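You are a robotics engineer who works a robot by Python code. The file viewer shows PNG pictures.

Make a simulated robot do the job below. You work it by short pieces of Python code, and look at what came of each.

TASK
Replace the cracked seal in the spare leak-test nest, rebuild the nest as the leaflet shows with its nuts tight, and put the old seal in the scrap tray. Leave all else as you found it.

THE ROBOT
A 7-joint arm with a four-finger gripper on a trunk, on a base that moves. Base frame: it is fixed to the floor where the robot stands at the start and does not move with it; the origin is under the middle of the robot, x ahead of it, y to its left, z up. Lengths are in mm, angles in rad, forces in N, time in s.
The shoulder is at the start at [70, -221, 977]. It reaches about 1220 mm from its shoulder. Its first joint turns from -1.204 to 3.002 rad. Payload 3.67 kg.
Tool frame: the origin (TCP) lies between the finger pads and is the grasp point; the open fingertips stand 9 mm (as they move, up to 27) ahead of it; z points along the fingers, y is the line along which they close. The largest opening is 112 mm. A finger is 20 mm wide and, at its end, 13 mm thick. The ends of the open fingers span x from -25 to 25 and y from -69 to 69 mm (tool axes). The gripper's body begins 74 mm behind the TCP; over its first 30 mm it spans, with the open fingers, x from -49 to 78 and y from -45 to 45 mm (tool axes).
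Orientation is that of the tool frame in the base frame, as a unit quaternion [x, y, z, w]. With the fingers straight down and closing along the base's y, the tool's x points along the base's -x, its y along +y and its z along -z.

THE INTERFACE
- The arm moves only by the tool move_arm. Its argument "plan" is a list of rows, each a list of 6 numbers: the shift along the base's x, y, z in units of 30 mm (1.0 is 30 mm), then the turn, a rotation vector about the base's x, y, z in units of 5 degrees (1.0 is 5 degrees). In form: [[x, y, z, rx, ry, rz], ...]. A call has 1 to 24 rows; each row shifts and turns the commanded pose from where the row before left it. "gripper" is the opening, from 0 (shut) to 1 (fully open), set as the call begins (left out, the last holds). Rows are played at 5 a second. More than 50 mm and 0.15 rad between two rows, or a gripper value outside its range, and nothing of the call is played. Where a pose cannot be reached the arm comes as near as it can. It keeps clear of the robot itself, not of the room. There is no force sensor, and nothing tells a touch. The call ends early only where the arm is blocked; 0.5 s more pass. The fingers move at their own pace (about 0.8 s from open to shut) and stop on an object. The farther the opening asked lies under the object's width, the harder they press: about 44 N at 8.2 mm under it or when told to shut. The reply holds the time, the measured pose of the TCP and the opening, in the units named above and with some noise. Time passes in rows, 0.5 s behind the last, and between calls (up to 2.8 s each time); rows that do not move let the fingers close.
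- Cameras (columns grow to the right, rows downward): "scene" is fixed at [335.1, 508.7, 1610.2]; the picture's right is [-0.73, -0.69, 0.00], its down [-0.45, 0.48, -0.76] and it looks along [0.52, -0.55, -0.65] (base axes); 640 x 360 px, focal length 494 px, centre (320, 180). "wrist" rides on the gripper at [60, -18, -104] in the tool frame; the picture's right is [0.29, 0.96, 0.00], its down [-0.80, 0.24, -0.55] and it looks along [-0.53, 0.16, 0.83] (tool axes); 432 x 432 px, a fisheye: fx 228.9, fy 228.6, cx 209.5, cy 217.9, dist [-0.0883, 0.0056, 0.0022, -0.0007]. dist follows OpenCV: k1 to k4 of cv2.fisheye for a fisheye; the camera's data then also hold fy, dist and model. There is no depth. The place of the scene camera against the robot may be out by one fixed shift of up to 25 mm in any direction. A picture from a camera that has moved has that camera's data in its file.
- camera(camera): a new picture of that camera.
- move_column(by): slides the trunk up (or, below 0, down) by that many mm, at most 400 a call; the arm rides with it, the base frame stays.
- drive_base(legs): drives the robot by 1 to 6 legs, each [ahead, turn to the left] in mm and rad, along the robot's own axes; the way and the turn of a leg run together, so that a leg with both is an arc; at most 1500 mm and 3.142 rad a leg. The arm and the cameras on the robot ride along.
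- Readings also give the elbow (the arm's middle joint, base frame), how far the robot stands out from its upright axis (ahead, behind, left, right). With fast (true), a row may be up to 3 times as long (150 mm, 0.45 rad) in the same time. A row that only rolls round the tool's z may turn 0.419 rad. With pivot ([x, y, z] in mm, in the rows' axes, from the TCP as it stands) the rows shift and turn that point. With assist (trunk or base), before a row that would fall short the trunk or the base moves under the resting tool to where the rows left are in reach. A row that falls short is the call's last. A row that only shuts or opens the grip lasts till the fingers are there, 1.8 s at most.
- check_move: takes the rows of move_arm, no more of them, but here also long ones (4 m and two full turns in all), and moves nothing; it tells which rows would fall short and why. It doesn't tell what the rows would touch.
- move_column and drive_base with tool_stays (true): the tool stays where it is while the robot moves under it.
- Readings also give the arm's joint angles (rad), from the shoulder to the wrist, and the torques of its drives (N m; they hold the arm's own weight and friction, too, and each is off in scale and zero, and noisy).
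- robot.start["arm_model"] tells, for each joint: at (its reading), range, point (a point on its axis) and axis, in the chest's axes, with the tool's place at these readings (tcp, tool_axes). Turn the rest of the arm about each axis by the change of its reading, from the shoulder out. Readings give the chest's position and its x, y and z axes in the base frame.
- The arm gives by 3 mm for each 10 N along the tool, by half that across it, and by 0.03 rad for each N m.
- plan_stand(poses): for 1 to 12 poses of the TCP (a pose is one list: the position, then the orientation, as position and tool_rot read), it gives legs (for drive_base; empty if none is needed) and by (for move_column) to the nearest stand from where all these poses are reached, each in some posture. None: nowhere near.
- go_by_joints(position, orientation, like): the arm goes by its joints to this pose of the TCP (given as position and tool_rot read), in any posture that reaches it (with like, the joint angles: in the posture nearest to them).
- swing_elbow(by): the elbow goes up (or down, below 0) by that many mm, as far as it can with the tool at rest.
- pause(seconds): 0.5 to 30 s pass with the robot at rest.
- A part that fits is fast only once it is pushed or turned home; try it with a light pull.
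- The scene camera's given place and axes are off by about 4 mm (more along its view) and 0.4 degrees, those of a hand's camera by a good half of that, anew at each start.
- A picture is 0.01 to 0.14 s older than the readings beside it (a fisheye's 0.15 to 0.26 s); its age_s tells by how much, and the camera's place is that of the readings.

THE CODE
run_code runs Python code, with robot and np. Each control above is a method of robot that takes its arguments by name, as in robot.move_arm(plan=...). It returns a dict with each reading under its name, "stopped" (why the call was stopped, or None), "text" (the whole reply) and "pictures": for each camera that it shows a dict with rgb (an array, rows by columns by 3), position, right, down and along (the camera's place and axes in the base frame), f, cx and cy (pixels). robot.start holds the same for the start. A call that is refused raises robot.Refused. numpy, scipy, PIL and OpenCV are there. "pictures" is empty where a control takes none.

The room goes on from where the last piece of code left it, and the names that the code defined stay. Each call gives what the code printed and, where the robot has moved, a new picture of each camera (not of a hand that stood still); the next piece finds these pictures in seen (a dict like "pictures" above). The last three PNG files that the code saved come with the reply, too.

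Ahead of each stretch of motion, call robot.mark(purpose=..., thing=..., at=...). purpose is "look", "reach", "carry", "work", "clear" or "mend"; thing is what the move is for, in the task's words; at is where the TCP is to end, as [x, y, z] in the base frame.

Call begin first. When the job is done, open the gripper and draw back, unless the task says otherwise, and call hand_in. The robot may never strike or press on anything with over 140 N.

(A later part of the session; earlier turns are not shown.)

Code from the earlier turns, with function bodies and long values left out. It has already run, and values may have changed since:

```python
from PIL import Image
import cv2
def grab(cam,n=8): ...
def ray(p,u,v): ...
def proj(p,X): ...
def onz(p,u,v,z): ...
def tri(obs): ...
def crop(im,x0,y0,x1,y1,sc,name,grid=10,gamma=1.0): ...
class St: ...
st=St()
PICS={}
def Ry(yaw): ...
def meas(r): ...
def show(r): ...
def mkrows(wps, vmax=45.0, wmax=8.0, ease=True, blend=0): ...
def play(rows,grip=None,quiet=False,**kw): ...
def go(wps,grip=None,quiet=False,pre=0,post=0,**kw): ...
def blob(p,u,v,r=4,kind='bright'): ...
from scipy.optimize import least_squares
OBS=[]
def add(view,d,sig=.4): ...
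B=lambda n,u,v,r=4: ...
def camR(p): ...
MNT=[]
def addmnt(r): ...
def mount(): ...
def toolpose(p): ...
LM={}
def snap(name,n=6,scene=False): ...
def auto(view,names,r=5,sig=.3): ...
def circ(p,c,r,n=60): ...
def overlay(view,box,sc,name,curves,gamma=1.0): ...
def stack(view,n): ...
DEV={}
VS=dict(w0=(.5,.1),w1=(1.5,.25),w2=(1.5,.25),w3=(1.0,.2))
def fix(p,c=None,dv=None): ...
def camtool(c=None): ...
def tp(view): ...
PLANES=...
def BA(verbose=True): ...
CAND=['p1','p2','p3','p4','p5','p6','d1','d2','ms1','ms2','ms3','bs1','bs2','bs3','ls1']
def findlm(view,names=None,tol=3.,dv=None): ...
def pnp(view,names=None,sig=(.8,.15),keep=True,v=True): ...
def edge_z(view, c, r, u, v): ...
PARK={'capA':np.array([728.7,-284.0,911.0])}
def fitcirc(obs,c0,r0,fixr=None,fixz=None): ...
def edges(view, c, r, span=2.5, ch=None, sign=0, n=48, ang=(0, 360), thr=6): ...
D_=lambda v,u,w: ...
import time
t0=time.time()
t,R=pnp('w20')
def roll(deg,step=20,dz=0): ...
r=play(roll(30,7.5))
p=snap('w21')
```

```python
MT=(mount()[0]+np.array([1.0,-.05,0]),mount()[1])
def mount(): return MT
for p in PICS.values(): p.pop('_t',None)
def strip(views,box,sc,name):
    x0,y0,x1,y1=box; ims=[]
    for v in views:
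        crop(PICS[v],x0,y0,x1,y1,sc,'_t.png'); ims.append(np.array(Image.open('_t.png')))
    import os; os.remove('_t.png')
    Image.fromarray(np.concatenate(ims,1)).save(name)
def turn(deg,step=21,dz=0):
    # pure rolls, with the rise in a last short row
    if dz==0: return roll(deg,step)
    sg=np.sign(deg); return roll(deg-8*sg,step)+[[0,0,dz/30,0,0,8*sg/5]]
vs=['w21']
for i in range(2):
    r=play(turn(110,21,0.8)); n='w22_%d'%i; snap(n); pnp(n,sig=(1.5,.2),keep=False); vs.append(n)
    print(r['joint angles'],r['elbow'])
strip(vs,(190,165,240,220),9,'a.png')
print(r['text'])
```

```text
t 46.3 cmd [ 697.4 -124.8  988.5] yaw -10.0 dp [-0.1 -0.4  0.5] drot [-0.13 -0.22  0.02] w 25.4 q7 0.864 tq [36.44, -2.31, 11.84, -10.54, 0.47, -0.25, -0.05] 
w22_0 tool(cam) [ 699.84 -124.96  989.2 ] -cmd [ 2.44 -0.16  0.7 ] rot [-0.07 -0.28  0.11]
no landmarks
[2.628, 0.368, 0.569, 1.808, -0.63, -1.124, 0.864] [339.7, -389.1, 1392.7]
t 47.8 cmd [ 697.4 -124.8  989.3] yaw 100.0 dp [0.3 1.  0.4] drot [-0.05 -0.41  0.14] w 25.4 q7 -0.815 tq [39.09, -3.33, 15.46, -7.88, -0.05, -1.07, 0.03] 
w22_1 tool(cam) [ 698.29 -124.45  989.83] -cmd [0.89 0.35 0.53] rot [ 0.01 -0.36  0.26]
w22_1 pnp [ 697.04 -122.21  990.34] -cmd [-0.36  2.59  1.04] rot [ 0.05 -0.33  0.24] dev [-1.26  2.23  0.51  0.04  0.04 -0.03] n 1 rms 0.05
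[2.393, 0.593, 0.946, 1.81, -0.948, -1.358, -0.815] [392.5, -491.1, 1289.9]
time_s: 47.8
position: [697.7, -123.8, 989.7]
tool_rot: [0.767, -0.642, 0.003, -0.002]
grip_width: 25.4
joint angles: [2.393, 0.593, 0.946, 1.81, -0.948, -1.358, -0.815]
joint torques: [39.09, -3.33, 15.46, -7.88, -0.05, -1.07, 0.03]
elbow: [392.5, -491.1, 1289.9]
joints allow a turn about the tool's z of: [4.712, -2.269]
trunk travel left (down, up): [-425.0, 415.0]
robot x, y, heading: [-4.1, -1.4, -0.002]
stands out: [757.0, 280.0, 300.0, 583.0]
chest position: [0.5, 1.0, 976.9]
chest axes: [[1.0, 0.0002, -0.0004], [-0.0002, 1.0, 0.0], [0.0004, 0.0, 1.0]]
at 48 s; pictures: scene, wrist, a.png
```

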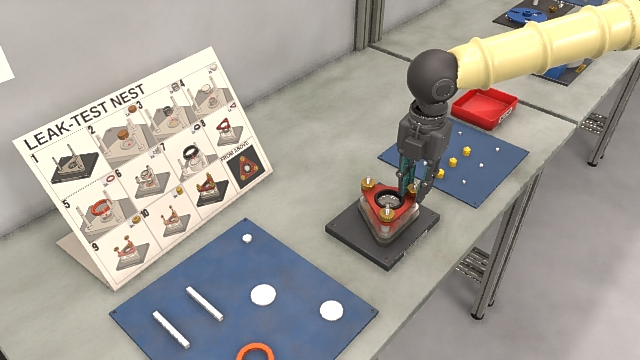

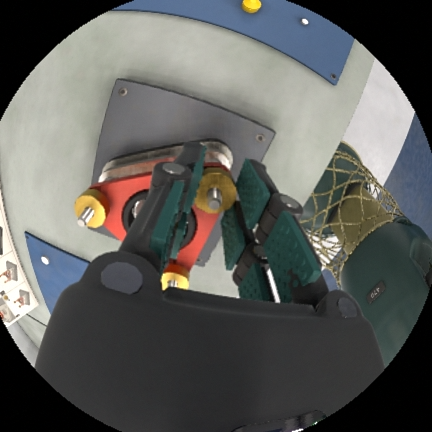

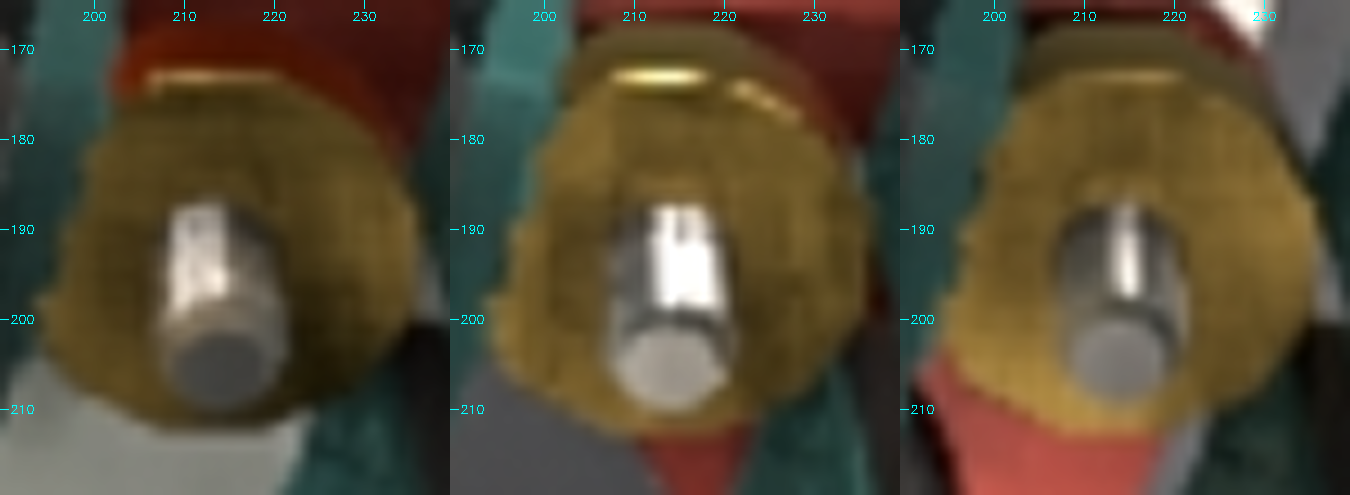

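```python
r=play(turn(110,21,0.8)+[[0,0,2.5/30,0,0,0],[0]*6]); snap('w23'); pnp('w23',sig=(1.5,.2),keep=False)
strip(['w21','w22_1','w23'],(190,165,240,220),9,'a.png')
print(r['text'])
```

```text
t 49.4 cmd [ 697.4 -124.8  992.6] yaw 210.0 dp [ 0.4  0.9 -2.5] drot [ 0.14 -0.08  0.13] w 25.4 q7 -2.625 tq [43.66, -4.21, 20.44, -6.41, 0.37, -0.25, 0.06] 
w23 tool(cam) [ 699.29 -124.99  989.67] -cmd [ 1.89 -0.19 -2.93] rot [ 0.14 -0.15 -0.  ]
w23 pnp [ 698.7  -124.7   989.48] -cmd [ 1.3   0.1  -3.12] rot [ 0.23 -0.14 -0.1 ] dev [-0.59  0.29 -0.19  0.09  0.01 -0.09] n 6 rms 0.12
time_s: 49.4
position: [697.8, -123.9, 990.1]
tool_rot: [0.966, 0.26, 0.001, -0.001]
grip_width: 25.4
joint angles: [2.182, 0.681, 1.236, 1.81, -1.105, -1.532, -2.625]
joint torques: [43.66, -4.21, 20.44, -6.41, 0.37, -0.25, 0.06]
elbow: [426.8, -521.2, 1214.3]
joints allow a turn about the tool's z of: [6.283, -0.349]
trunk travel left (down, up): [-425.0, 415.0]
robot x, y, heading: [-4.1, -1.4, -0.002]
stands out: [765.0, 280.0, 300.0, 613.0]
chest position: [-0.0, -0.6, 977.4]
chest axes: [[1.0, -0.0001, -0.0005], [0.0001, 1.0, 0.0005], [0.0005, -0.0005, 1.0]]
at 49 s; pictures: scene, wrist, a.png
```

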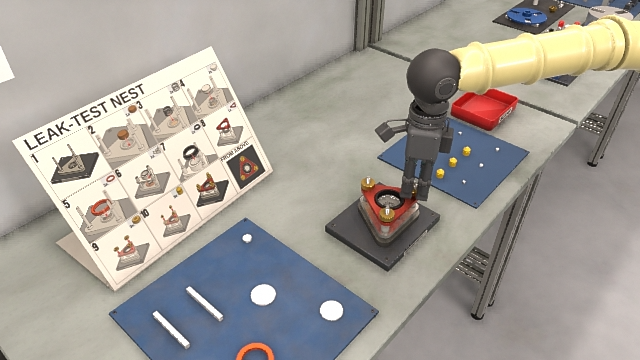

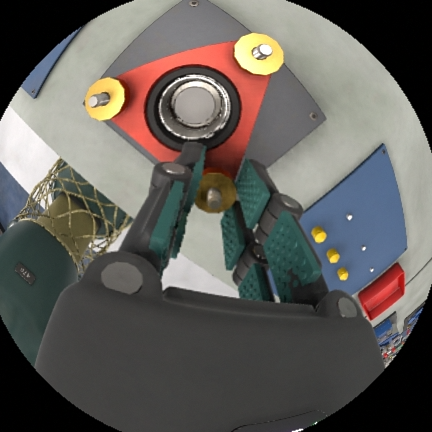

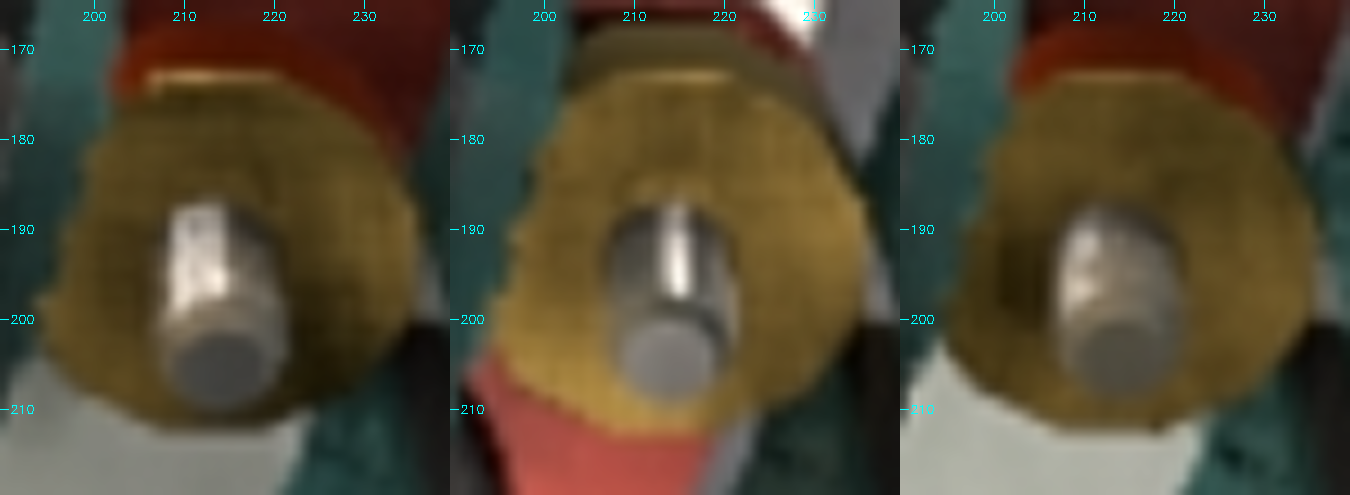

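```python
robot.mark(purpose='work',thing='nut',at=[698.7,-124.4,991])
r=play([[0,0,-3.6/30,0,0,0]]+roll(-360,23),grip=37)
print(r['joint angles'],r['elbow'])
snap('w24'); pnp('w24',sig=(1.5,.2),keep=False)
r=play([[0]*6]*2+[[0,0,2.5/30,0,0,8/5]]+roll(112,23),grip=14)
snap('w25'); pnp('w25',sig=(1.5,.2),keep=False)
strip(['w23','w24','w25'],(190,165,240,220),9,'a.png')
```

```text
t 53.3 cmd [ 697.4 -124.8  989. ] yaw -150.0 dp [ 0.7 -0.3  0.3] drot [ 0.17 -0.19 -0.2 ] w 37.3 q7 2.681 tq [33.49, 9.03, -1.03, -13.3, -0.01, 0.14, -0.01] 
[2.794, -0.126, 0.082, 1.81, 0.108, -0.974, 2.681] [281.5, -153.9, 1448.7]
w24 tool(cam) [ 697.09 -125.66  990.2 ] -cmd [-0.31 -0.86  1.2 ] rot [ 0.02 -0.24 -0.19]
w24 pnp [ 698.62 -126.05  991.46] -cmd [ 1.22 -1.25  2.46] rot [-0.04 -0.34 -0.16] dev [ 1.52 -0.38  1.26 -0.06 -0.11  0.03] n 1 rms 0.08
t 55.6 cmd [ 697.4 -124.8  991.5] yaw -30.0 dp [ 0.9  1.4 -1. ] drot [-0.09 -0.33  0.45] w 25.1 q7 1.148 tq [39.42, -0.2, 10.64, -15.87, 0.05, 0.15, 0.02] 
w25 tool(cam) [ 699.09 -124.65  989.82] -cmd [ 1.69  0.15 -1.68] rot [-0.06 -0.19  0.5 ]
w25 pnp [ 697.98 -123.53  989.4 ] -cmd [ 0.58  1.27 -2.1 ] rot [-0.03 -0.16  0.48] dev [-1.12  1.12 -0.42  0.03  0.02 -0.02] n 1 rms 0.04
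at 56 s; pictures: scene, wrist, a.png
```

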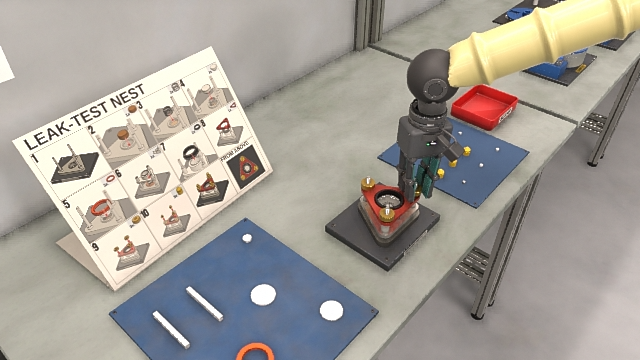

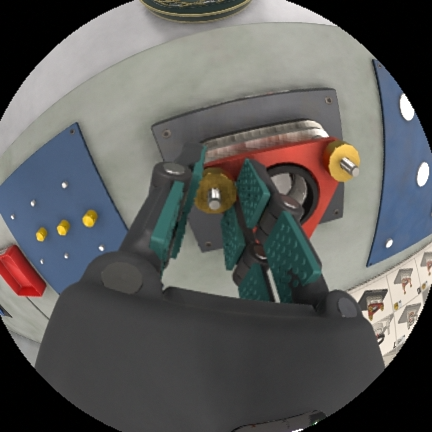

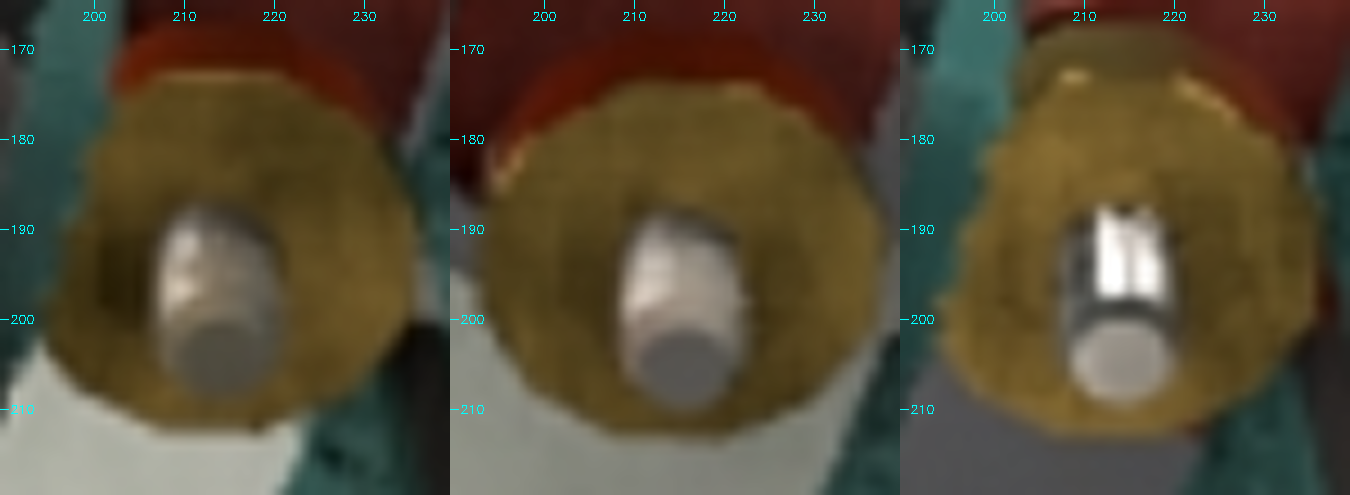

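```python
def findlm(view,names=None,tol=4.5,dv=None):
    P=fix(view,dv=dv); im=PICS[view]['rgb'].astype(float); G=im.mean(2); d={}
    dog=cv2.GaussianBlur(G,(0,0),2.2)-cv2.GaussianBlur(G,(0,0),.9)
    for n in (names or CAND):
        if n not in LM: continue
        u,v=proj(P,LM[n])[0]; dist=np.linalg.norm(LM[n]-P['position']); k='dark' if n[1]=='s' else 'bright'
        rr=2 if k=='dark' else int(np.ceil((21 if n[0]=='d' else 4)*229/dist))+2
        if not(rr+5<u<426-rr and rr+5<v<426-rr) or np.hypot(u-209.5,v-217.9)>224-rr: continue
        if n[0]=='p' and dist<170: continue
        u1,v1=u,v
        if k=='dark':
            iu,iv=int(round(u)),int(round(v)); q=dog[iv-3:iv+4,iu-3:iu+4]; a,b=np.unravel_index(q.argmax(),q.shape); u1,v1=iu-3+b,iv-3+a
        try: uu,vv=blob(PICS[view],u1,v1,rr,k)
        except Exception: continue
        if not np.isfinite(uu) or np.hypot(uu-u,vv-v)>tol: continue
        iu,iv=int(round(uu)),int(round(vv)); c=im[iv,iu]
        if k=='bright':
            q=im[iv-rr:iv+rr+1,iu-rr:iu+rr+1]; b=np.r_[q[0],q[-1],q[:,0],q[:,-1]]
            if c.min()<190 or np.mean(b[:,2]>b[:,0]+15)<.93: continue
        else:
            if iu<5 or iv<5: continue
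            q=G[iv-2:iv+3,iu-2:iu+3]; r2=im[iv-4:iv+5,iu-4:iu+5]
            if np.median(q)-q.min()<12 or np.median(r2.mean(2))<65 or np.percentile(r2.mean(2),10)<50 or np.mean(r2[...,0]>r2[...,2]+40)>.02: continue
        d[n]=(uu,vv)
    return d
CT=camtool()
def toolcirc(view,z,r,c=(0,0),span=1.5,ch=None,sign=0,ang=(0,360),thr=2,n=48):
    from scipy.ndimage import map_coordinates
    im=PICS[view]['rgb'].astype(float); g=im.mean(2) if ch is None else im@np.array(ch,float); pts=[]
    rs=np.linspace(r-span,r+span,41)
    for a in np.radians(np.linspace(*ang,n,endpoint=False)):
        uv=proj(CT,np.c_[c[0]+rs*np.cos(a),c[1]+rs*np.sin(a),z+0*rs]); y=map_coordinates(g,[uv[:,1],uv[:,0]],order=3)
        d=np.gradient(y)/np.linalg.norm(uv[1]-uv[0]); d=np.abs(d) if sign==0 else d*sign; k=np.argmax(d)
        if 1<k<39 and d[k]>thr: pts.append([c[0]+rs[k]*np.cos(a),c[1]+rs[k]*np.sin(a)])
    pts=np.array(pts); f=lambda x: np.hypot(*(pts-x[:2]).T)-x[2]
    sol=least_squares(f,[*c,r],loss='soft_l1',f_scale=.15); return sol.x,len(pts)
for v in ['w19','w20','w21','w22_0','w22_1','w23','w24','w25']:
    t,R=pnp(v,sig=(1.5,.2),keep=False); print('     stud in tool',R.inv().apply(LM['tA']-t),list(findlm(v)))
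strip(['w20','w22_0','w23','w25'],(200,180,230,215),11,'a.png')
```

```text
w19 pnp [ 697.5  -123.99 1014.55] -cmd [ 0.1  -0.09  0.55] rot [-0.12  0.13  0.1 ] dev [ 0.14 -0.3  -0.21  0.06 -0.04 -0.07] n 6 rms 0.09
     stud in tool [ 1.16  0.96 30.18] ['p1', 'p2', 'p3', 'ms3', 'bs3', 'bs4']
w20 pnp [ 698.71 -124.77  988.  ] -cmd [1.31 0.03 0.3 ] rot [0.04 0.12 0.2 ] dev [-1.16 -0.97 -0.55  0.03  0.04 -0.03] n 5 rms 0.12
     stud in tool [ 0.43 -0.29  3.62] ['p1', 'p2', 'p3', 'ms3', 'bs3', 'ls1']
w21 pnp [ 697.58 -127.89  988.95] -cmd [ 0.18 -3.09  1.25] rot [-0.03  0.08 -0.01] dev [-2.24 -3.79  0.17 -0.06  0.04 -0.08] n 1 rms 0.08
     stud in tool [ 3.78 -0.63  4.57] ['ms1', 'ms3', 'bs3']
w22_0 pnp [ 697.08 -122.86  988.68] -cmd [-0.32  1.94  0.18] rot [-0.02 -0.24  0.07] dev [-2.76  2.1  -0.52  0.05  0.05 -0.03] n 1 rms 0.06
     stud in tool [-2.04 -1.1   4.31] ['bs1']
w22_1 pnp [ 696.23 -121.38  990.03] -cmd [-1.17  3.42  0.73] rot [ 0.06 -0.34  1.28] dev [-2.07  3.07  0.2   0.05  0.02  1.02] n 2 rms 0.24
     stud in tool [ 3.39 -2.03  5.67] ['bs1', 'bs3']
w23 pnp [ 698.7  -124.7   989.48] -cmd [ 1.3   0.1  -3.12] rot [ 0.23 -0.14 -0.1 ] dev [-0.59  0.29 -0.19  0.09  0.01 -0.09] n 6 rms 0.12
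     stud in tool [ 0.37 -0.23  5.1 ] ['p1', 'p2', 'p3', 'ms3', 'bs3', 'ls1']
w24 pnp [ 698.62 -126.05  991.46] -cmd [ 1.22 -1.25  2.46] rot [-0.04 -0.34 -0.16] dev [ 1.52 -0.38  1.26 -0.06 -0.11  0.03] n 1 rms 0.08
     stud in tool [ 1.1  -1.39  7.09] ['ms3']
w25 pnp [ 698.81 -124.61  989.11] -cmd [ 1.41  0.19 -2.39] rot [ 0.01 -0.28 -1.47] dev [-0.28  0.04 -0.7   0.07 -0.09 -1.97] n 4 rms 0.14
     stud in tool [0.09 0.31 4.74] ['p1', 'p2', 'p3', 'p4', 'p5', 'p6', 'ms1', 'bs1', 'bs2', 'bs3', 'bs4']
at 56 s; pictures: a.png
```

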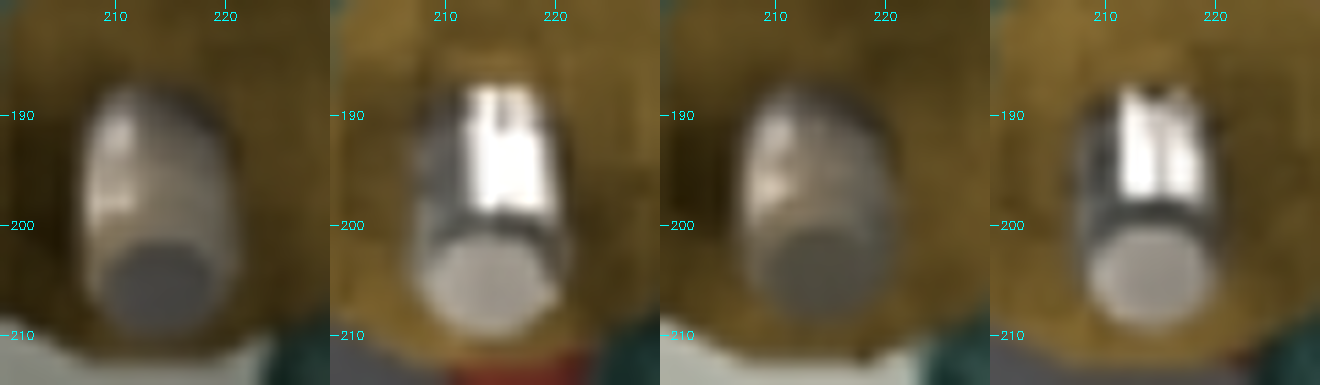

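```python
def pnp(view,names=None,sig=(.8,.15),keep=False,v=True,yawsig=None):
    DEV.pop(view,None); best=None
    S=np.array([sig[0]]*3+[sig[1]]*2+[yawsig or sig[1]])
    inits=[0] if not yawsig else [0,-1.5,1.5,-3,3]
    ds=[(findlm(view,names,dv=np.r_[0,0,0,0,0,y]),y) for y in inits]; d,y=max(ds,key=lambda a:len(a[0])); x=np.r_[0,0,0,0,0,y]
    for it in range(2):
        ns=list(d)
        if not ns: print('no landmarks'); return tp(view)
        X=np.array([LM[n] for n in ns]); U=np.array([d[n] for n in ns])
        f=lambda x: np.r_[((proj(fix(view,dv=x),X)-U)/.3).ravel(),x/S]
        sol=least_squares(f,x,loss='soft_l1',f_scale=1.5); x=sol.x
        if it==0: d=findlm(view,names,dv=x,tol=1.5)
    DEV[view]=x; e=sol.fun[:-6].reshape(-1,2)*.3
    if keep: add(view,{n:d[n] for n,ee in zip(ns,e) if np.abs(ee).max()<1},.3)
    t,R=tp(view)
    if v: print(view,'pnp',t,'-cmd',t-PICS[view]['cmd'],'rot',(R*Ry(PICS[view]['yaw']).inv()).as_rotvec(degrees=True),'dev',x,'n',len(ns),'rms %.2f'%np.sqrt((e**2).mean()))
    return t,R
r=play([[0,0,1.5/30,0,0,8/5]]+roll(112,23)); snap('w26'); t,R=pnp('w26',sig=(1.2,.2),yawsig=2)
if t[2]-st.p[2]<-1.5:
    r=play([[0,0,.5/30,0,0,8/5]]+roll(112,23)); snap('w27'); t,R=pnp('w27',sig=(1.2,.2),yawsig=2)
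strip([v for v in ['w25','w26','w27'] if v in PICS],(190,165,240,220),9,'a.png')
```

```text
t 57.2 cmd [ 697.4 -124.8  993. ] yaw 90.0 dp [ 0.1  0.5 -1.7] drot [-0.08 -0.08  0.32] w 25.1 q7 -0.649 tq [43.38, -5.37, 18.57, -10.52, 0.19, 0.12, 0.02] 
w26 tool(cam) [ 699.42 -125.14  990.62] -cmd [ 2.02 -0.34 -2.38] rot [-0.15 -0.05  0.31]
w26 pnp [ 698.91 -125.25  990.4 ] -cmd [ 1.51 -0.45 -2.6 ] rot [-0.15 -0.02 -1.06] dev [-0.51 -0.11 -0.22 -0.    0.03 -1.37] n 1 rms 0.02
t 58.7 cmd [ 697.4 -124.8  993.5] yaw 210.0 dp [ 0.1  0.4 -1.7] drot [ 0.06 -0.22  0.13] w 25.1 q7 -2.625 tq [48.38, -2.2, 23.17, -7.48, 0.31, -0.84, 0.04] 
w27 tool(cam) [ 698.72 -124.64  990.68] -cmd [ 1.32  0.16 -2.82] rot [ 0.08 -0.2   0.05]
w27 pnp [ 698.71 -124.77  990.56] -cmd [ 1.31  0.03 -2.94] rot [ 0.13 -0.2  -4.27] dev [-0.01 -0.14 -0.12  0.05 -0.   -4.33] n 5 rms 0.08
at 59 s; pictures: scene, wrist, a.png
```

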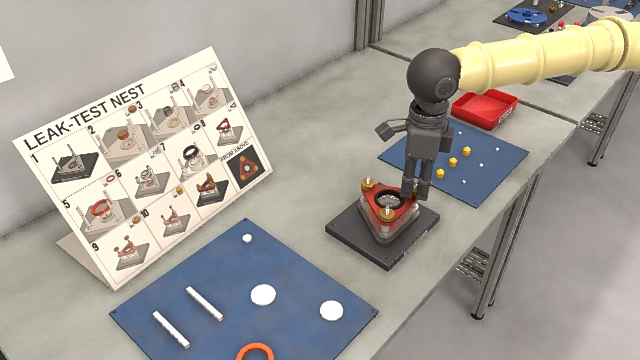

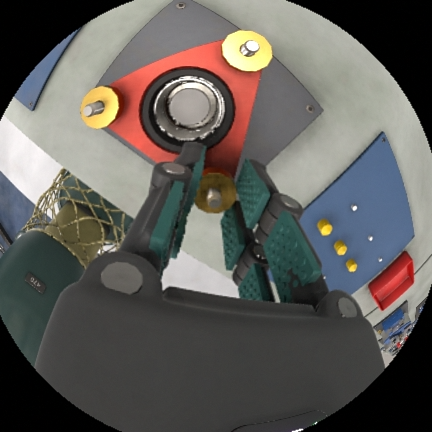

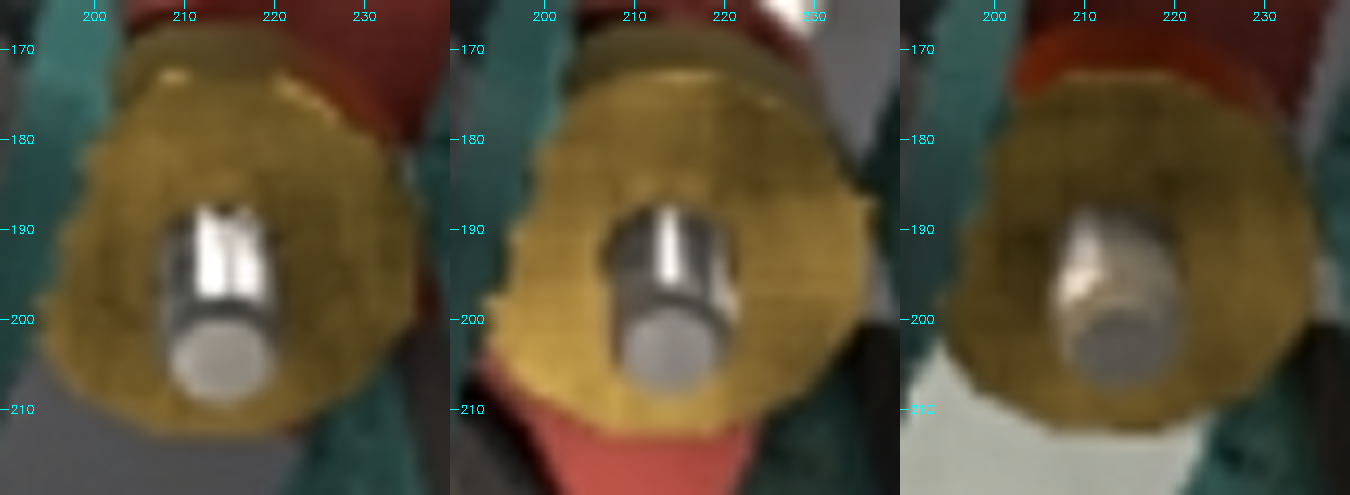

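```python
def zest(r,name):
    p=PICS[name]; return .5*(r['position'][2]+toolpose(p)[0][2]-.3)
cnt=[27]
def nm():
    cnt[0]+=1; return 'w%d'%cnt[0]
def unscrew_stroke(zg,y0=-150,span=360,pull=3.0,rew=True,parts=2):
    if rew: r=play([[0,0,(zg-st.p[2])/30,0,0,0]]+roll(y0-st.yaw,23),grip=37)
    for i in range(parts):
        a=span/parts
        if i==0: rows=[[0]*6]*2+[[0,0,(pull+.6)/30,0,0,8/5]]+roll(a-8,23)
        else: rows=[[0,0,.6/30,0,0,8/5]]+roll(a-8,23)
        r=play(rows,grip=14 if i==0 else None); n=nm(); snap(n,3); t,R=pnp(n,sig=(1.2,.2),yawsig=3)
        lag=st.p[2]-(zest(r,n)+t[2])/2
        print('   lag',round(lag,2))
        if lag<1.0: return True,n
    return False,n
free,n=unscrew_stroke(990.0)
print(free)
strip(['w27','w%d'%(cnt[0]-1),n],(190,165,240,220),9,'a.png')
```

```text
t 62.7 cmd [ 697.4 -124.8  990. ] yaw -150.0 dp [-0.1  0.3  1.5] drot [ 0.39 -0.13 -0.34] w 37.2 q7 2.7 tq [32.79, 8.19, -0.32, -13.56, 0.08, 0.09, -0.08] 
t 65.6 cmd [ 697.4 -124.8  993.6] yaw 30.0 dp [ 0.9  0.3 -2.5] drot [-0.22 -0.06  0.38] w 25.1 q7 0.291 tq [42.94, -1.95, 16.49, -14.91, -0.68, -0.16, 0.03] 
w28 tool(cam) [ 699.42 -123.93  990.29] -cmd [ 2.02  0.87 -3.31] rot [-0.1  -0.09  0.41]
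w28 pnp [ 699.41 -123.78  990.53] -cmd [ 2.01  1.02 -3.07] rot [-0.08 -0.08 -4.66] dev [-0.01  0.15  0.24  0.02  0.01 -5.07] n 2 rms 0.02
   lag 3.06
t 67.8 cmd [ 697.4 -124.8  994.2] yaw 210.0 dp [ 0.7  0.7 -2. ] drot [0.08 0.14 0.49] w 25.1 q7 -2.63 tq [45.84, -2.06, 21.76, -8.6, -0.79, -0.04, -0.03] 
w29 tool(cam) [ 699.22 -124.63  992.65] -cmd [ 1.82  0.17 -1.55] rot [0.1  0.04 0.48]
w29 pnp [ 699.   -124.47  991.98] -cmd [ 1.6   0.33 -2.22] rot [ 0.2   0.12 -2.22] dev [-0.22  0.15 -0.67  0.1   0.08 -2.7 ] n 5 rms 0.11
   lag 2.07
False
at 68 s; pictures: scene, wrist, a.png
```

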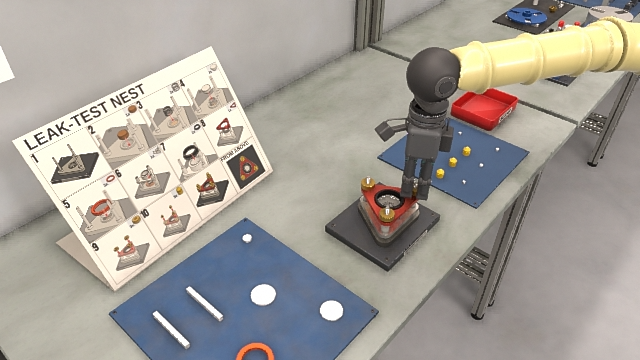

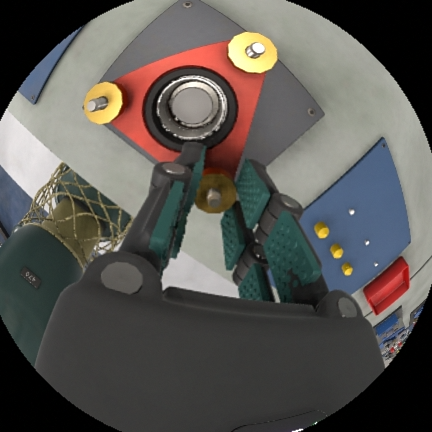

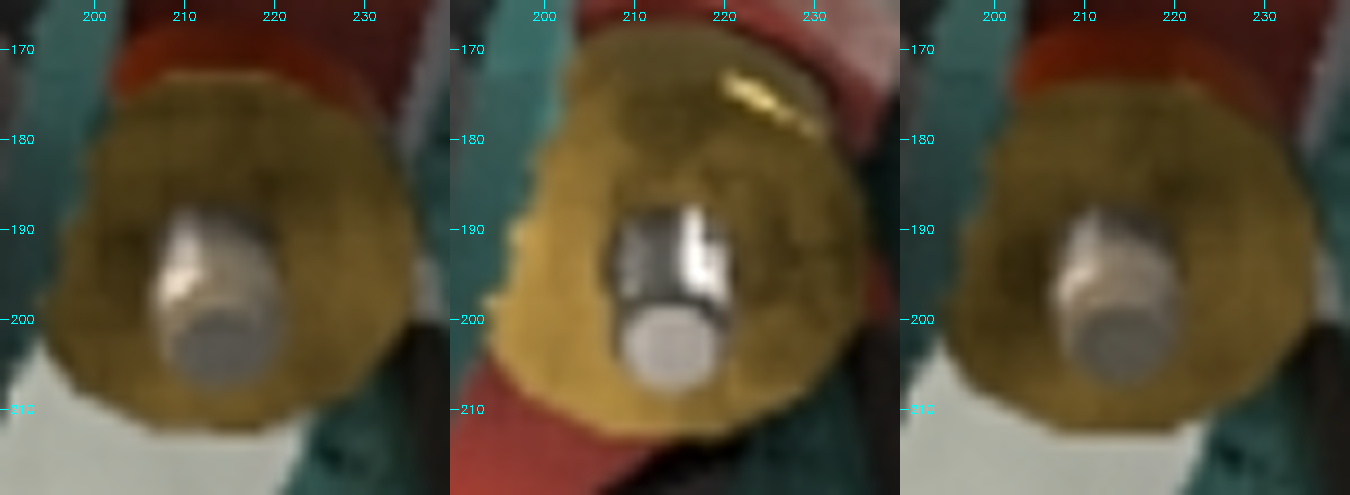

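```python
free,n=unscrew_stroke(991.3,pull=3.5)
print(free)
strip(['w29','w%d'%(cnt[0]-1),n],(190,165,240,220),9,'a.png')
PICS['Sx']=grab('scene',8); crop(PICS['Sx'],385,150,445,220,12,'b.png')
```

```text
t 71.7 cmd [ 697.4 -124.8  991.3] yaw -150.0 dp [ 0.5  0.3 -1. ] drot [ 0.14 -0.08  0.02] w 37.3 q7 2.726 tq [33.51, 9.44, 0.87, -13.68, 0.09, 0.03, -0.04] 
t 74.6 cmd [ 697.4 -124.8  995.4] yaw 30.0 dp [ 0.7  0.6 -2.8] drot [ 0.03 -0.11  0.27] w 25.1 q7 0.305 tq [43.74, -1.21, 15.84, -14.01, -0.57, -1.09, 0.02] 
w30 tool(cam) [ 698.92 -124.6   992.31] -cmd [ 1.52  0.2  -3.09] rot [ 0.17 -0.22  0.32]
w30 pnp [ 698.99 -124.23  991.92] -cmd [ 1.59  0.57 -3.48] rot [ 0.09 -0.19 -4.57] dev [ 0.07  0.37 -0.38 -0.07  0.04 -4.89] n 8 rms 0.06
   lag 3.29
t 76.8 cmd [ 697.4 -124.8  996. ] yaw 210.0 dp [ 0.6  0.  -2.8] drot [-0.03  0.11  0.16] w 25.1 q7 -2.623 tq [46.42, -1.57, 22.47, -9.6, -0.51, -0.15, 0.05] 
w31 tool(cam) [ 699.66 -124.08  993.64] -cmd [ 2.26  0.72 -2.36] rot [0.04 0.1  0.27]
w31 pnp [ 698.9  -124.19  992.89] -cmd [ 1.5   0.61 -3.11] rot [ 0.09  0.15 -2.11] dev [-0.77 -0.11 -0.75  0.05  0.05 -2.37] n 5 rms 0.08
   lag 2.92
False
at 77 s; pictures: scene, wrist, a.png, b.png
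```

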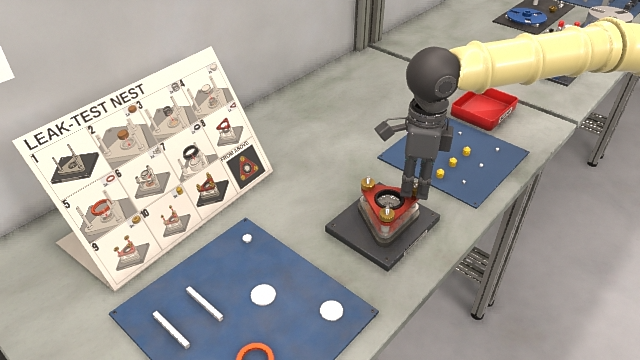

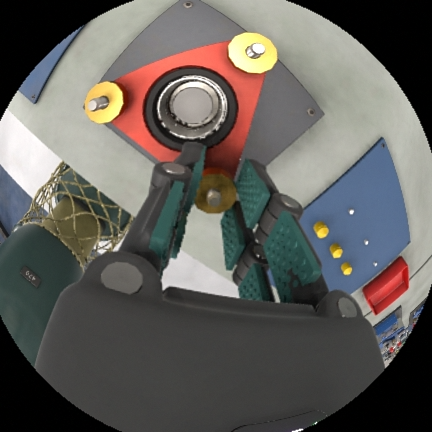

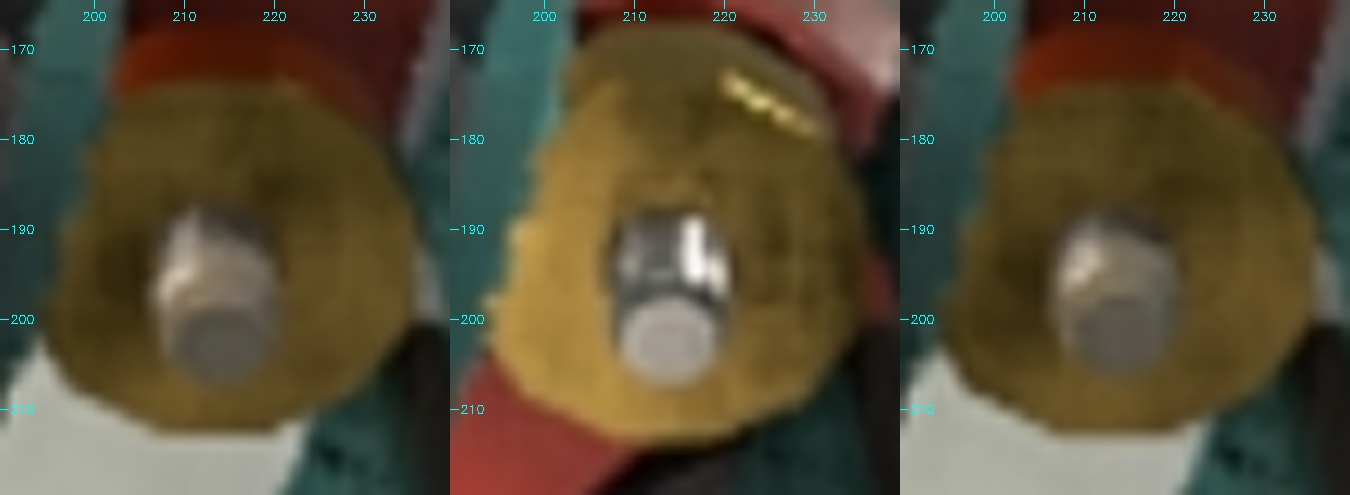

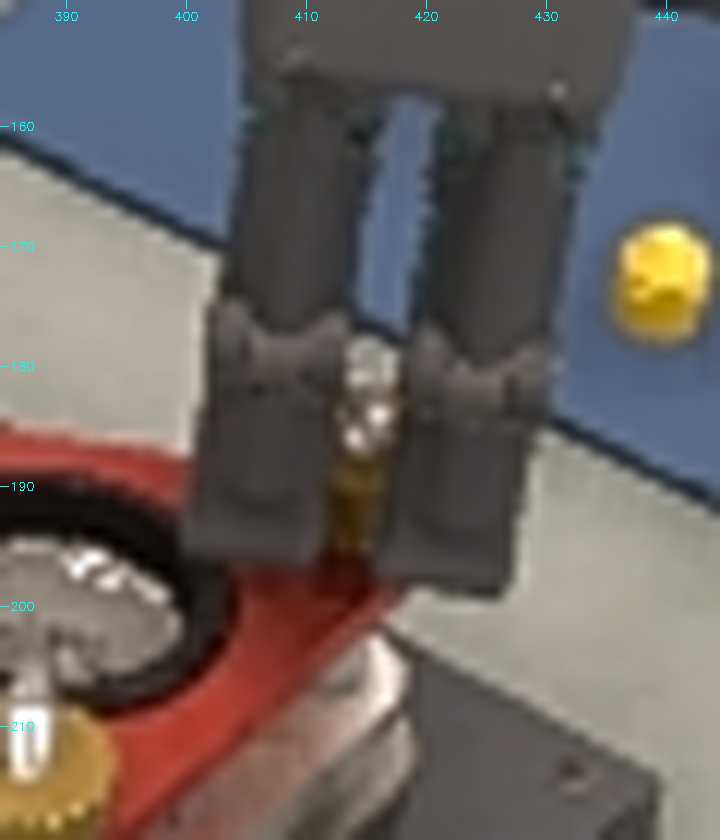

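```python
def unscrew_stroke(zg,y0=-150,span=360,pull=3.0,rew=True):
    if rew: r=play([[0,0,(zg-st.p[2])/30,0,0,0]]+roll(y0-st.yaw,23.5),grip=36,quiet=True)
    r=play([[0]*6]+[[0,0,(pull+1.25*span/360)/60,0,0,4/5],[0,0,(pull+1.25*span/360)/60,0,0,8/5]]+roll(span-12,23.5),grip=14)
    n=nm(); snap(n,3); t,R=pnp(n,sig=(1.2,.2),yawsig=3)
    lag=st.p[2]-(zest(r,n)+t[2])/2
    print('   lag',round(lag,2),'z',round(t[2],1))
    return lag<1.2,n,t[2]
turns=4; z=992.9; vs=['w31']
for k in range(2):
    free,n,z=unscrew_stroke(987.6+1.25*turns); turns+=1; vs.append(n)
    if free or not 22<st.last['grip_width']<28: break
print(turns,free)
strip(vs,(190,165,240,220),9,'a.png')
```

```text
t 85.0 cmd [ 697.4  -124.8   996.85] yaw 210.0 dp [-0.1  -1.2   0.45] drot [-0.25  0.05  0.38] w 25.4 q7 -2.625 tq [42.03, -3.28, 18.77, -6.22, 0.25, 0.05, 0.04] 
w32 tool(cam) [ 698.88 -125.07  996.26] -cmd [ 1.48 -0.27 -0.59] rot [-0.31  0.02  0.49]
w32 pnp [ 699.17 -125.04  995.86] -cmd [ 1.77 -0.24 -0.99] rot [-0.15 -0.03 -2.45] dev [ 0.28  0.02 -0.4   0.15 -0.06 -2.94] n 5 rms 0.13
   lag 0.6 z 995.9
5 True
at 85 s; pictures: scene, wrist, a.png
```

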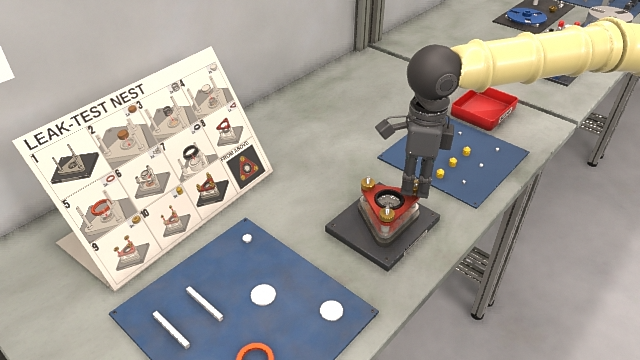

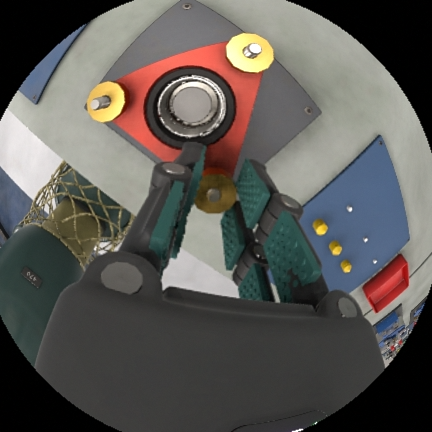

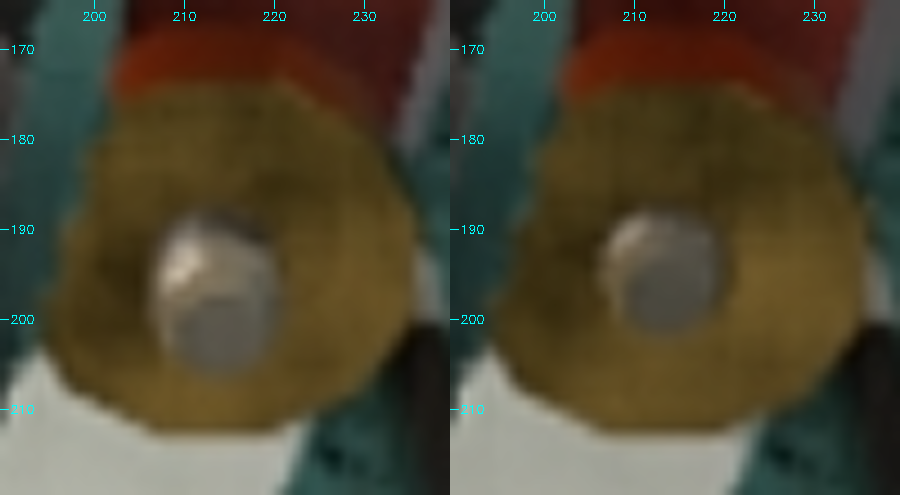

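```python
robot.mark(purpose='work',thing='nut',at=[698.8,-124.4,1024])
r=go([697.2,-124.5,1003,210],vmax=4)
snap('w33',3); pnp('w33')
assert r['position'][2]>1000.5
r=go([697.2,-124.5,1024,210],vmax=8,post=1)
snap('w34',scene=True); pnp('w34')
strip(['w33','w34'],(185,150,245,220),9,'a.png'); crop(PICS['Sw34'],385,150,445,220,12,'b.png')
```

```text
t 85.9 cmd [ 697.2 -124.5 1003. ] yaw 210.0 dp [ 0.8  0.6 -1. ] drot [-0.08 -0.14  0.13] w 25.4 q7 -2.623 tq [42.19, -3.96, 18.64, -5.85, 0.44, -0.3, -0.03] 
w33 tool(cam) [ 698.4  -125.09 1002.79] -cmd [ 1.2  -0.59 -0.21] rot [-0.28 -0.19  0.18]
w33 pnp [ 698.24 -124.79 1002.57] -cmd [ 1.04 -0.29 -0.43] rot [-0.07 -0.06  0.25] dev [-0.16  0.3  -0.22  0.21  0.13  0.08] n 6 rms 0.15
t 87.3 cmd [ 697.2 -124.5 1024. ] yaw 210.0 dp [0.1 1.  0.1] drot [-0.22 -0.06  0.13] w 25.4 q7 -2.634 tq [41.73, -3.92, 18.85, -6.25, 0.19, -0.03, -0.07] 
w34 tool(cam) [ 698.14 -124.31 1024.65] -cmd [0.94 0.19 0.65] rot [-0.3   0.01  0.17]
w34 pnp [ 697.47 -124.23 1024.22] -cmd [0.27 0.27 0.22] rot [-0.16  0.09  0.21] dev [-0.66  0.08 -0.43  0.13  0.07  0.04] n 6 rms 0.10
at 87 s; pictures: scene, wrist, a.png, b.png
```

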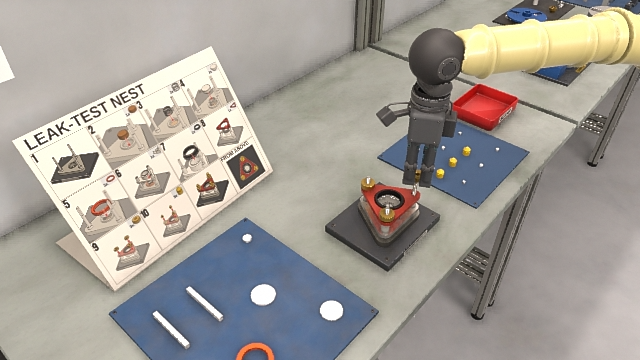

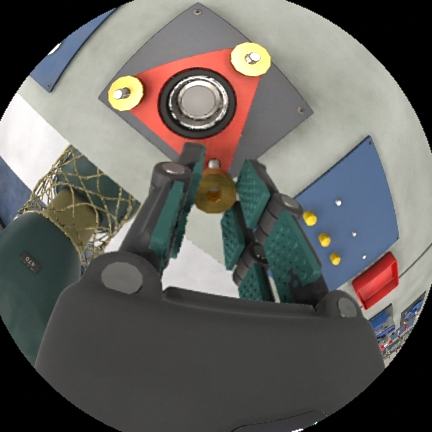

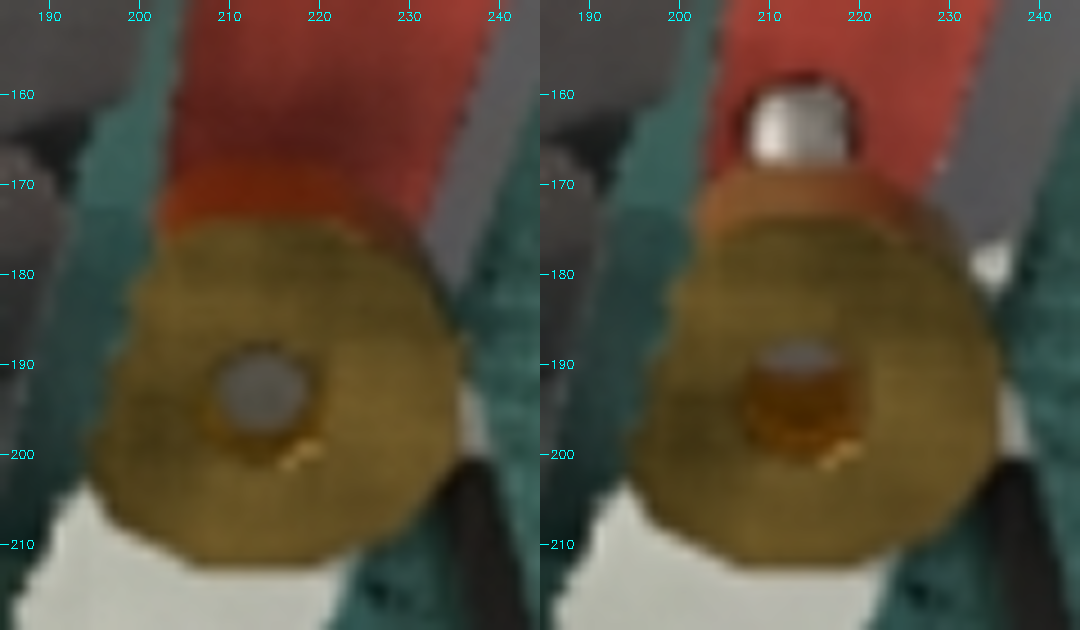

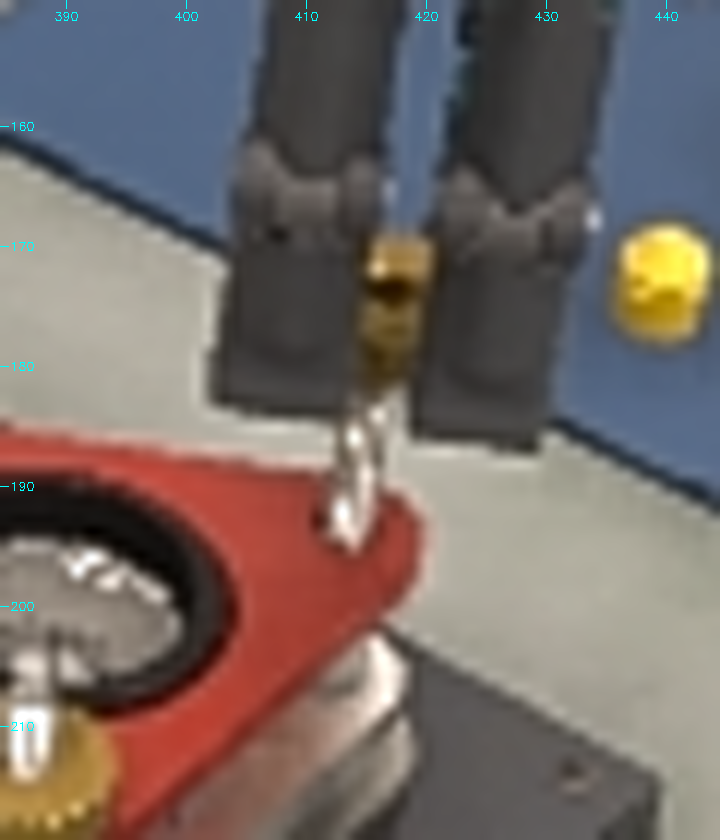

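```python
robot.mark(purpose='carry',thing='nut',at=[832,-292,913])
r=go([[745,-215,1030,150],[832,-292,985,75],[832,-292,921,30]],blend=55,vmax=40,wmax=8.3)
r=go([832,-292,912.5,30],vmax=5,post=1)
n=nm();snap(n,scene=True); t,R=pnp(n); PARK['nutA']=t; print(r['joint angles'],r['elbow'])
crop(PICS[n],140,120,300,240,6,'a.png')
```

```text
t 92.3 cmd [ 832. -292.  921.] yaw 30.0 dp [ 0.2 -0.1  1.2] drot [ 0.08  0.14 -0.09] w 25.4 q7 0.035 tq [45.69, -8.2, 17.17, -8.5, 0.17, -0.03, 0.0] 
t 93.2 cmd [ 832.  -292.   912.5] yaw 30.0 dp [-0.8  1.1  3.8] drot [ 0.14 -0.08  0.02] w 25.4 q7 0.033 tq [39.87, -9.28, 14.72, -5.29, 0.59, -0.47, -0.03] 
w33 tool(cam) [ 834.1  -293.44  915.97] -cmd [ 2.1  -1.44  3.47] rot [-0.06 -0.03  0.03]
w33 pnp [ 833.74 -293.2   915.66] -cmd [ 1.74 -1.2   3.16] rot [0.07 0.02 0.07] dev [-0.36  0.24 -0.32  0.13  0.05  0.04] n 3 rms 0.33
[2.269, 0.648, 0.773, 1.499, -0.993, -1.326, 0.033] [416.3, -516.0, 1235.3]
at 93 s; pictures: scene, wrist, a.png
```

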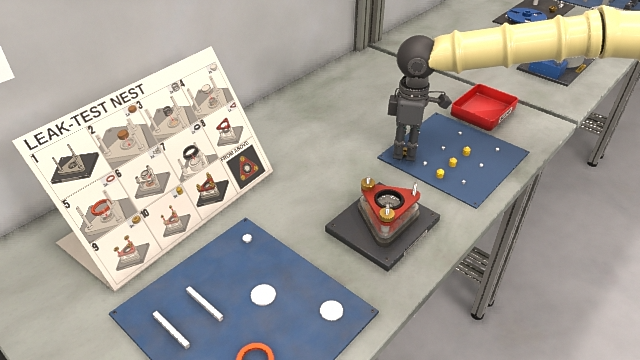

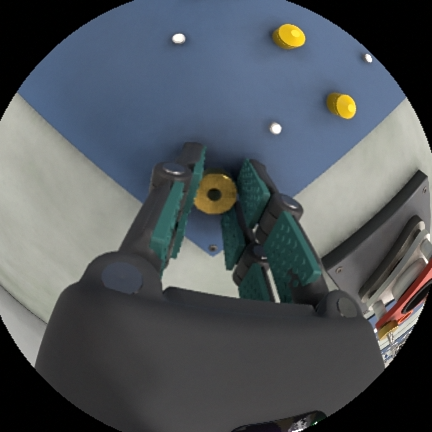

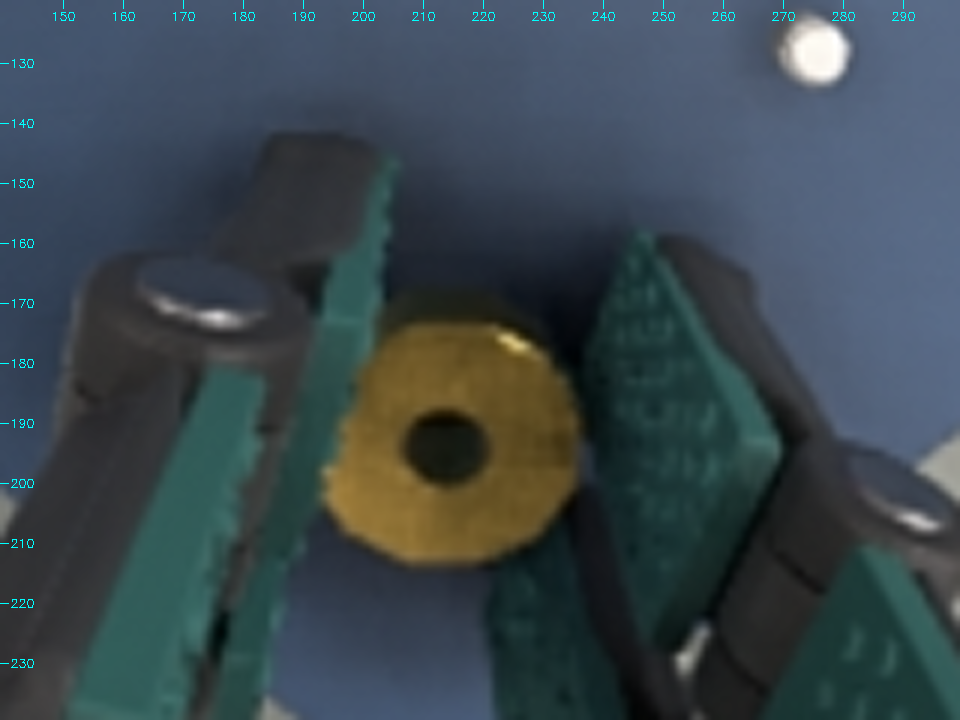

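```python
cnt[0]=40
robot.mark(purpose='clear',thing='nut',at=[832,-292,945])
r=go([832,-292,945,30],grip=40,pre=1,vmax=22)
n=nm();snap(n); PARK['nutA_view']=n
POST={'A':np.array([698.8,-124.3]),'B':np.array([696.3,-34.1]),'C':np.array([775.6,-77.4])}
wp=[[815,-260,1030,-10],[710,-60,1030,-120],[695.6,-34.1,1012,-135]]
rows=mkrows(wp,blend=50,vmax=42,wmax=8.4)
print(len(rows),robot.check_move(plan=[[float(x) for x in a] for a in rows[:24]])['text'])
robot.mark(purpose='reach',thing='nut',at=[696.3,-34.1,988])
r=play(rows+[[0]*6]*2)
print(r['joint angles'],r['elbow'],r['text'].split('\n')[7])
n=nm();snap(n,scene=True); t,R=pnp(n)
overlay(n,(160,120,270,230),9,'b.png',[circ(fix(n),[*POST['B'],969.5],13.65),circ(fix(n),[*POST['B'],984.4],3.3,20)])
```

```text
t 94.8 cmd [ 832. -292.  945.] yaw 30.0 dp [1.2 0.5 0.7] drot [ 0.14 -0.08  0.02] w 39.6 q7 0.023 tq [44.74, -8.93, 16.35, -7.98, 0.15, -0.02, 0.08] 
w41 tool(cam) [ 833.74 -292.25  945.37] -cmd [ 1.74 -0.25  0.37] rot [ 0.07 -0.02 -0.02]
21 every row is in reach
t 99.4 cmd [ 695.6  -34.1 1012. ] yaw -135.0 dp [-0.1  0.2  0.4] drot [-0.11 -0.04  0.03] w 39.6 q7 2.826 tq [33.43, 9.56, 4.74, -13.68, 0.05, -0.01, -0.04] 
[2.738, 0.031, 0.403, 1.74, -0.213, -1.045, 2.826] [304.1, -224.3, 1443.4] joints allow a turn about the tool's z of: [0.524, -6.283]
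w42 tool(cam) [ 696.86  -33.44 1011.5 ] -cmd [ 1.26  0.66 -0.5 ] rot [-0.08 -0.13  0.13]
w42 pnp [ 696.21  -33.88 1011.79] -cmd [ 0.61  0.22 -0.21] rot [-0.13 -0.12  0.15] dev [-0.66 -0.44  0.29 -0.06  0.01  0.01] n 3 rms 0.16
at 99 s; pictures: scene, wrist, b.png
```

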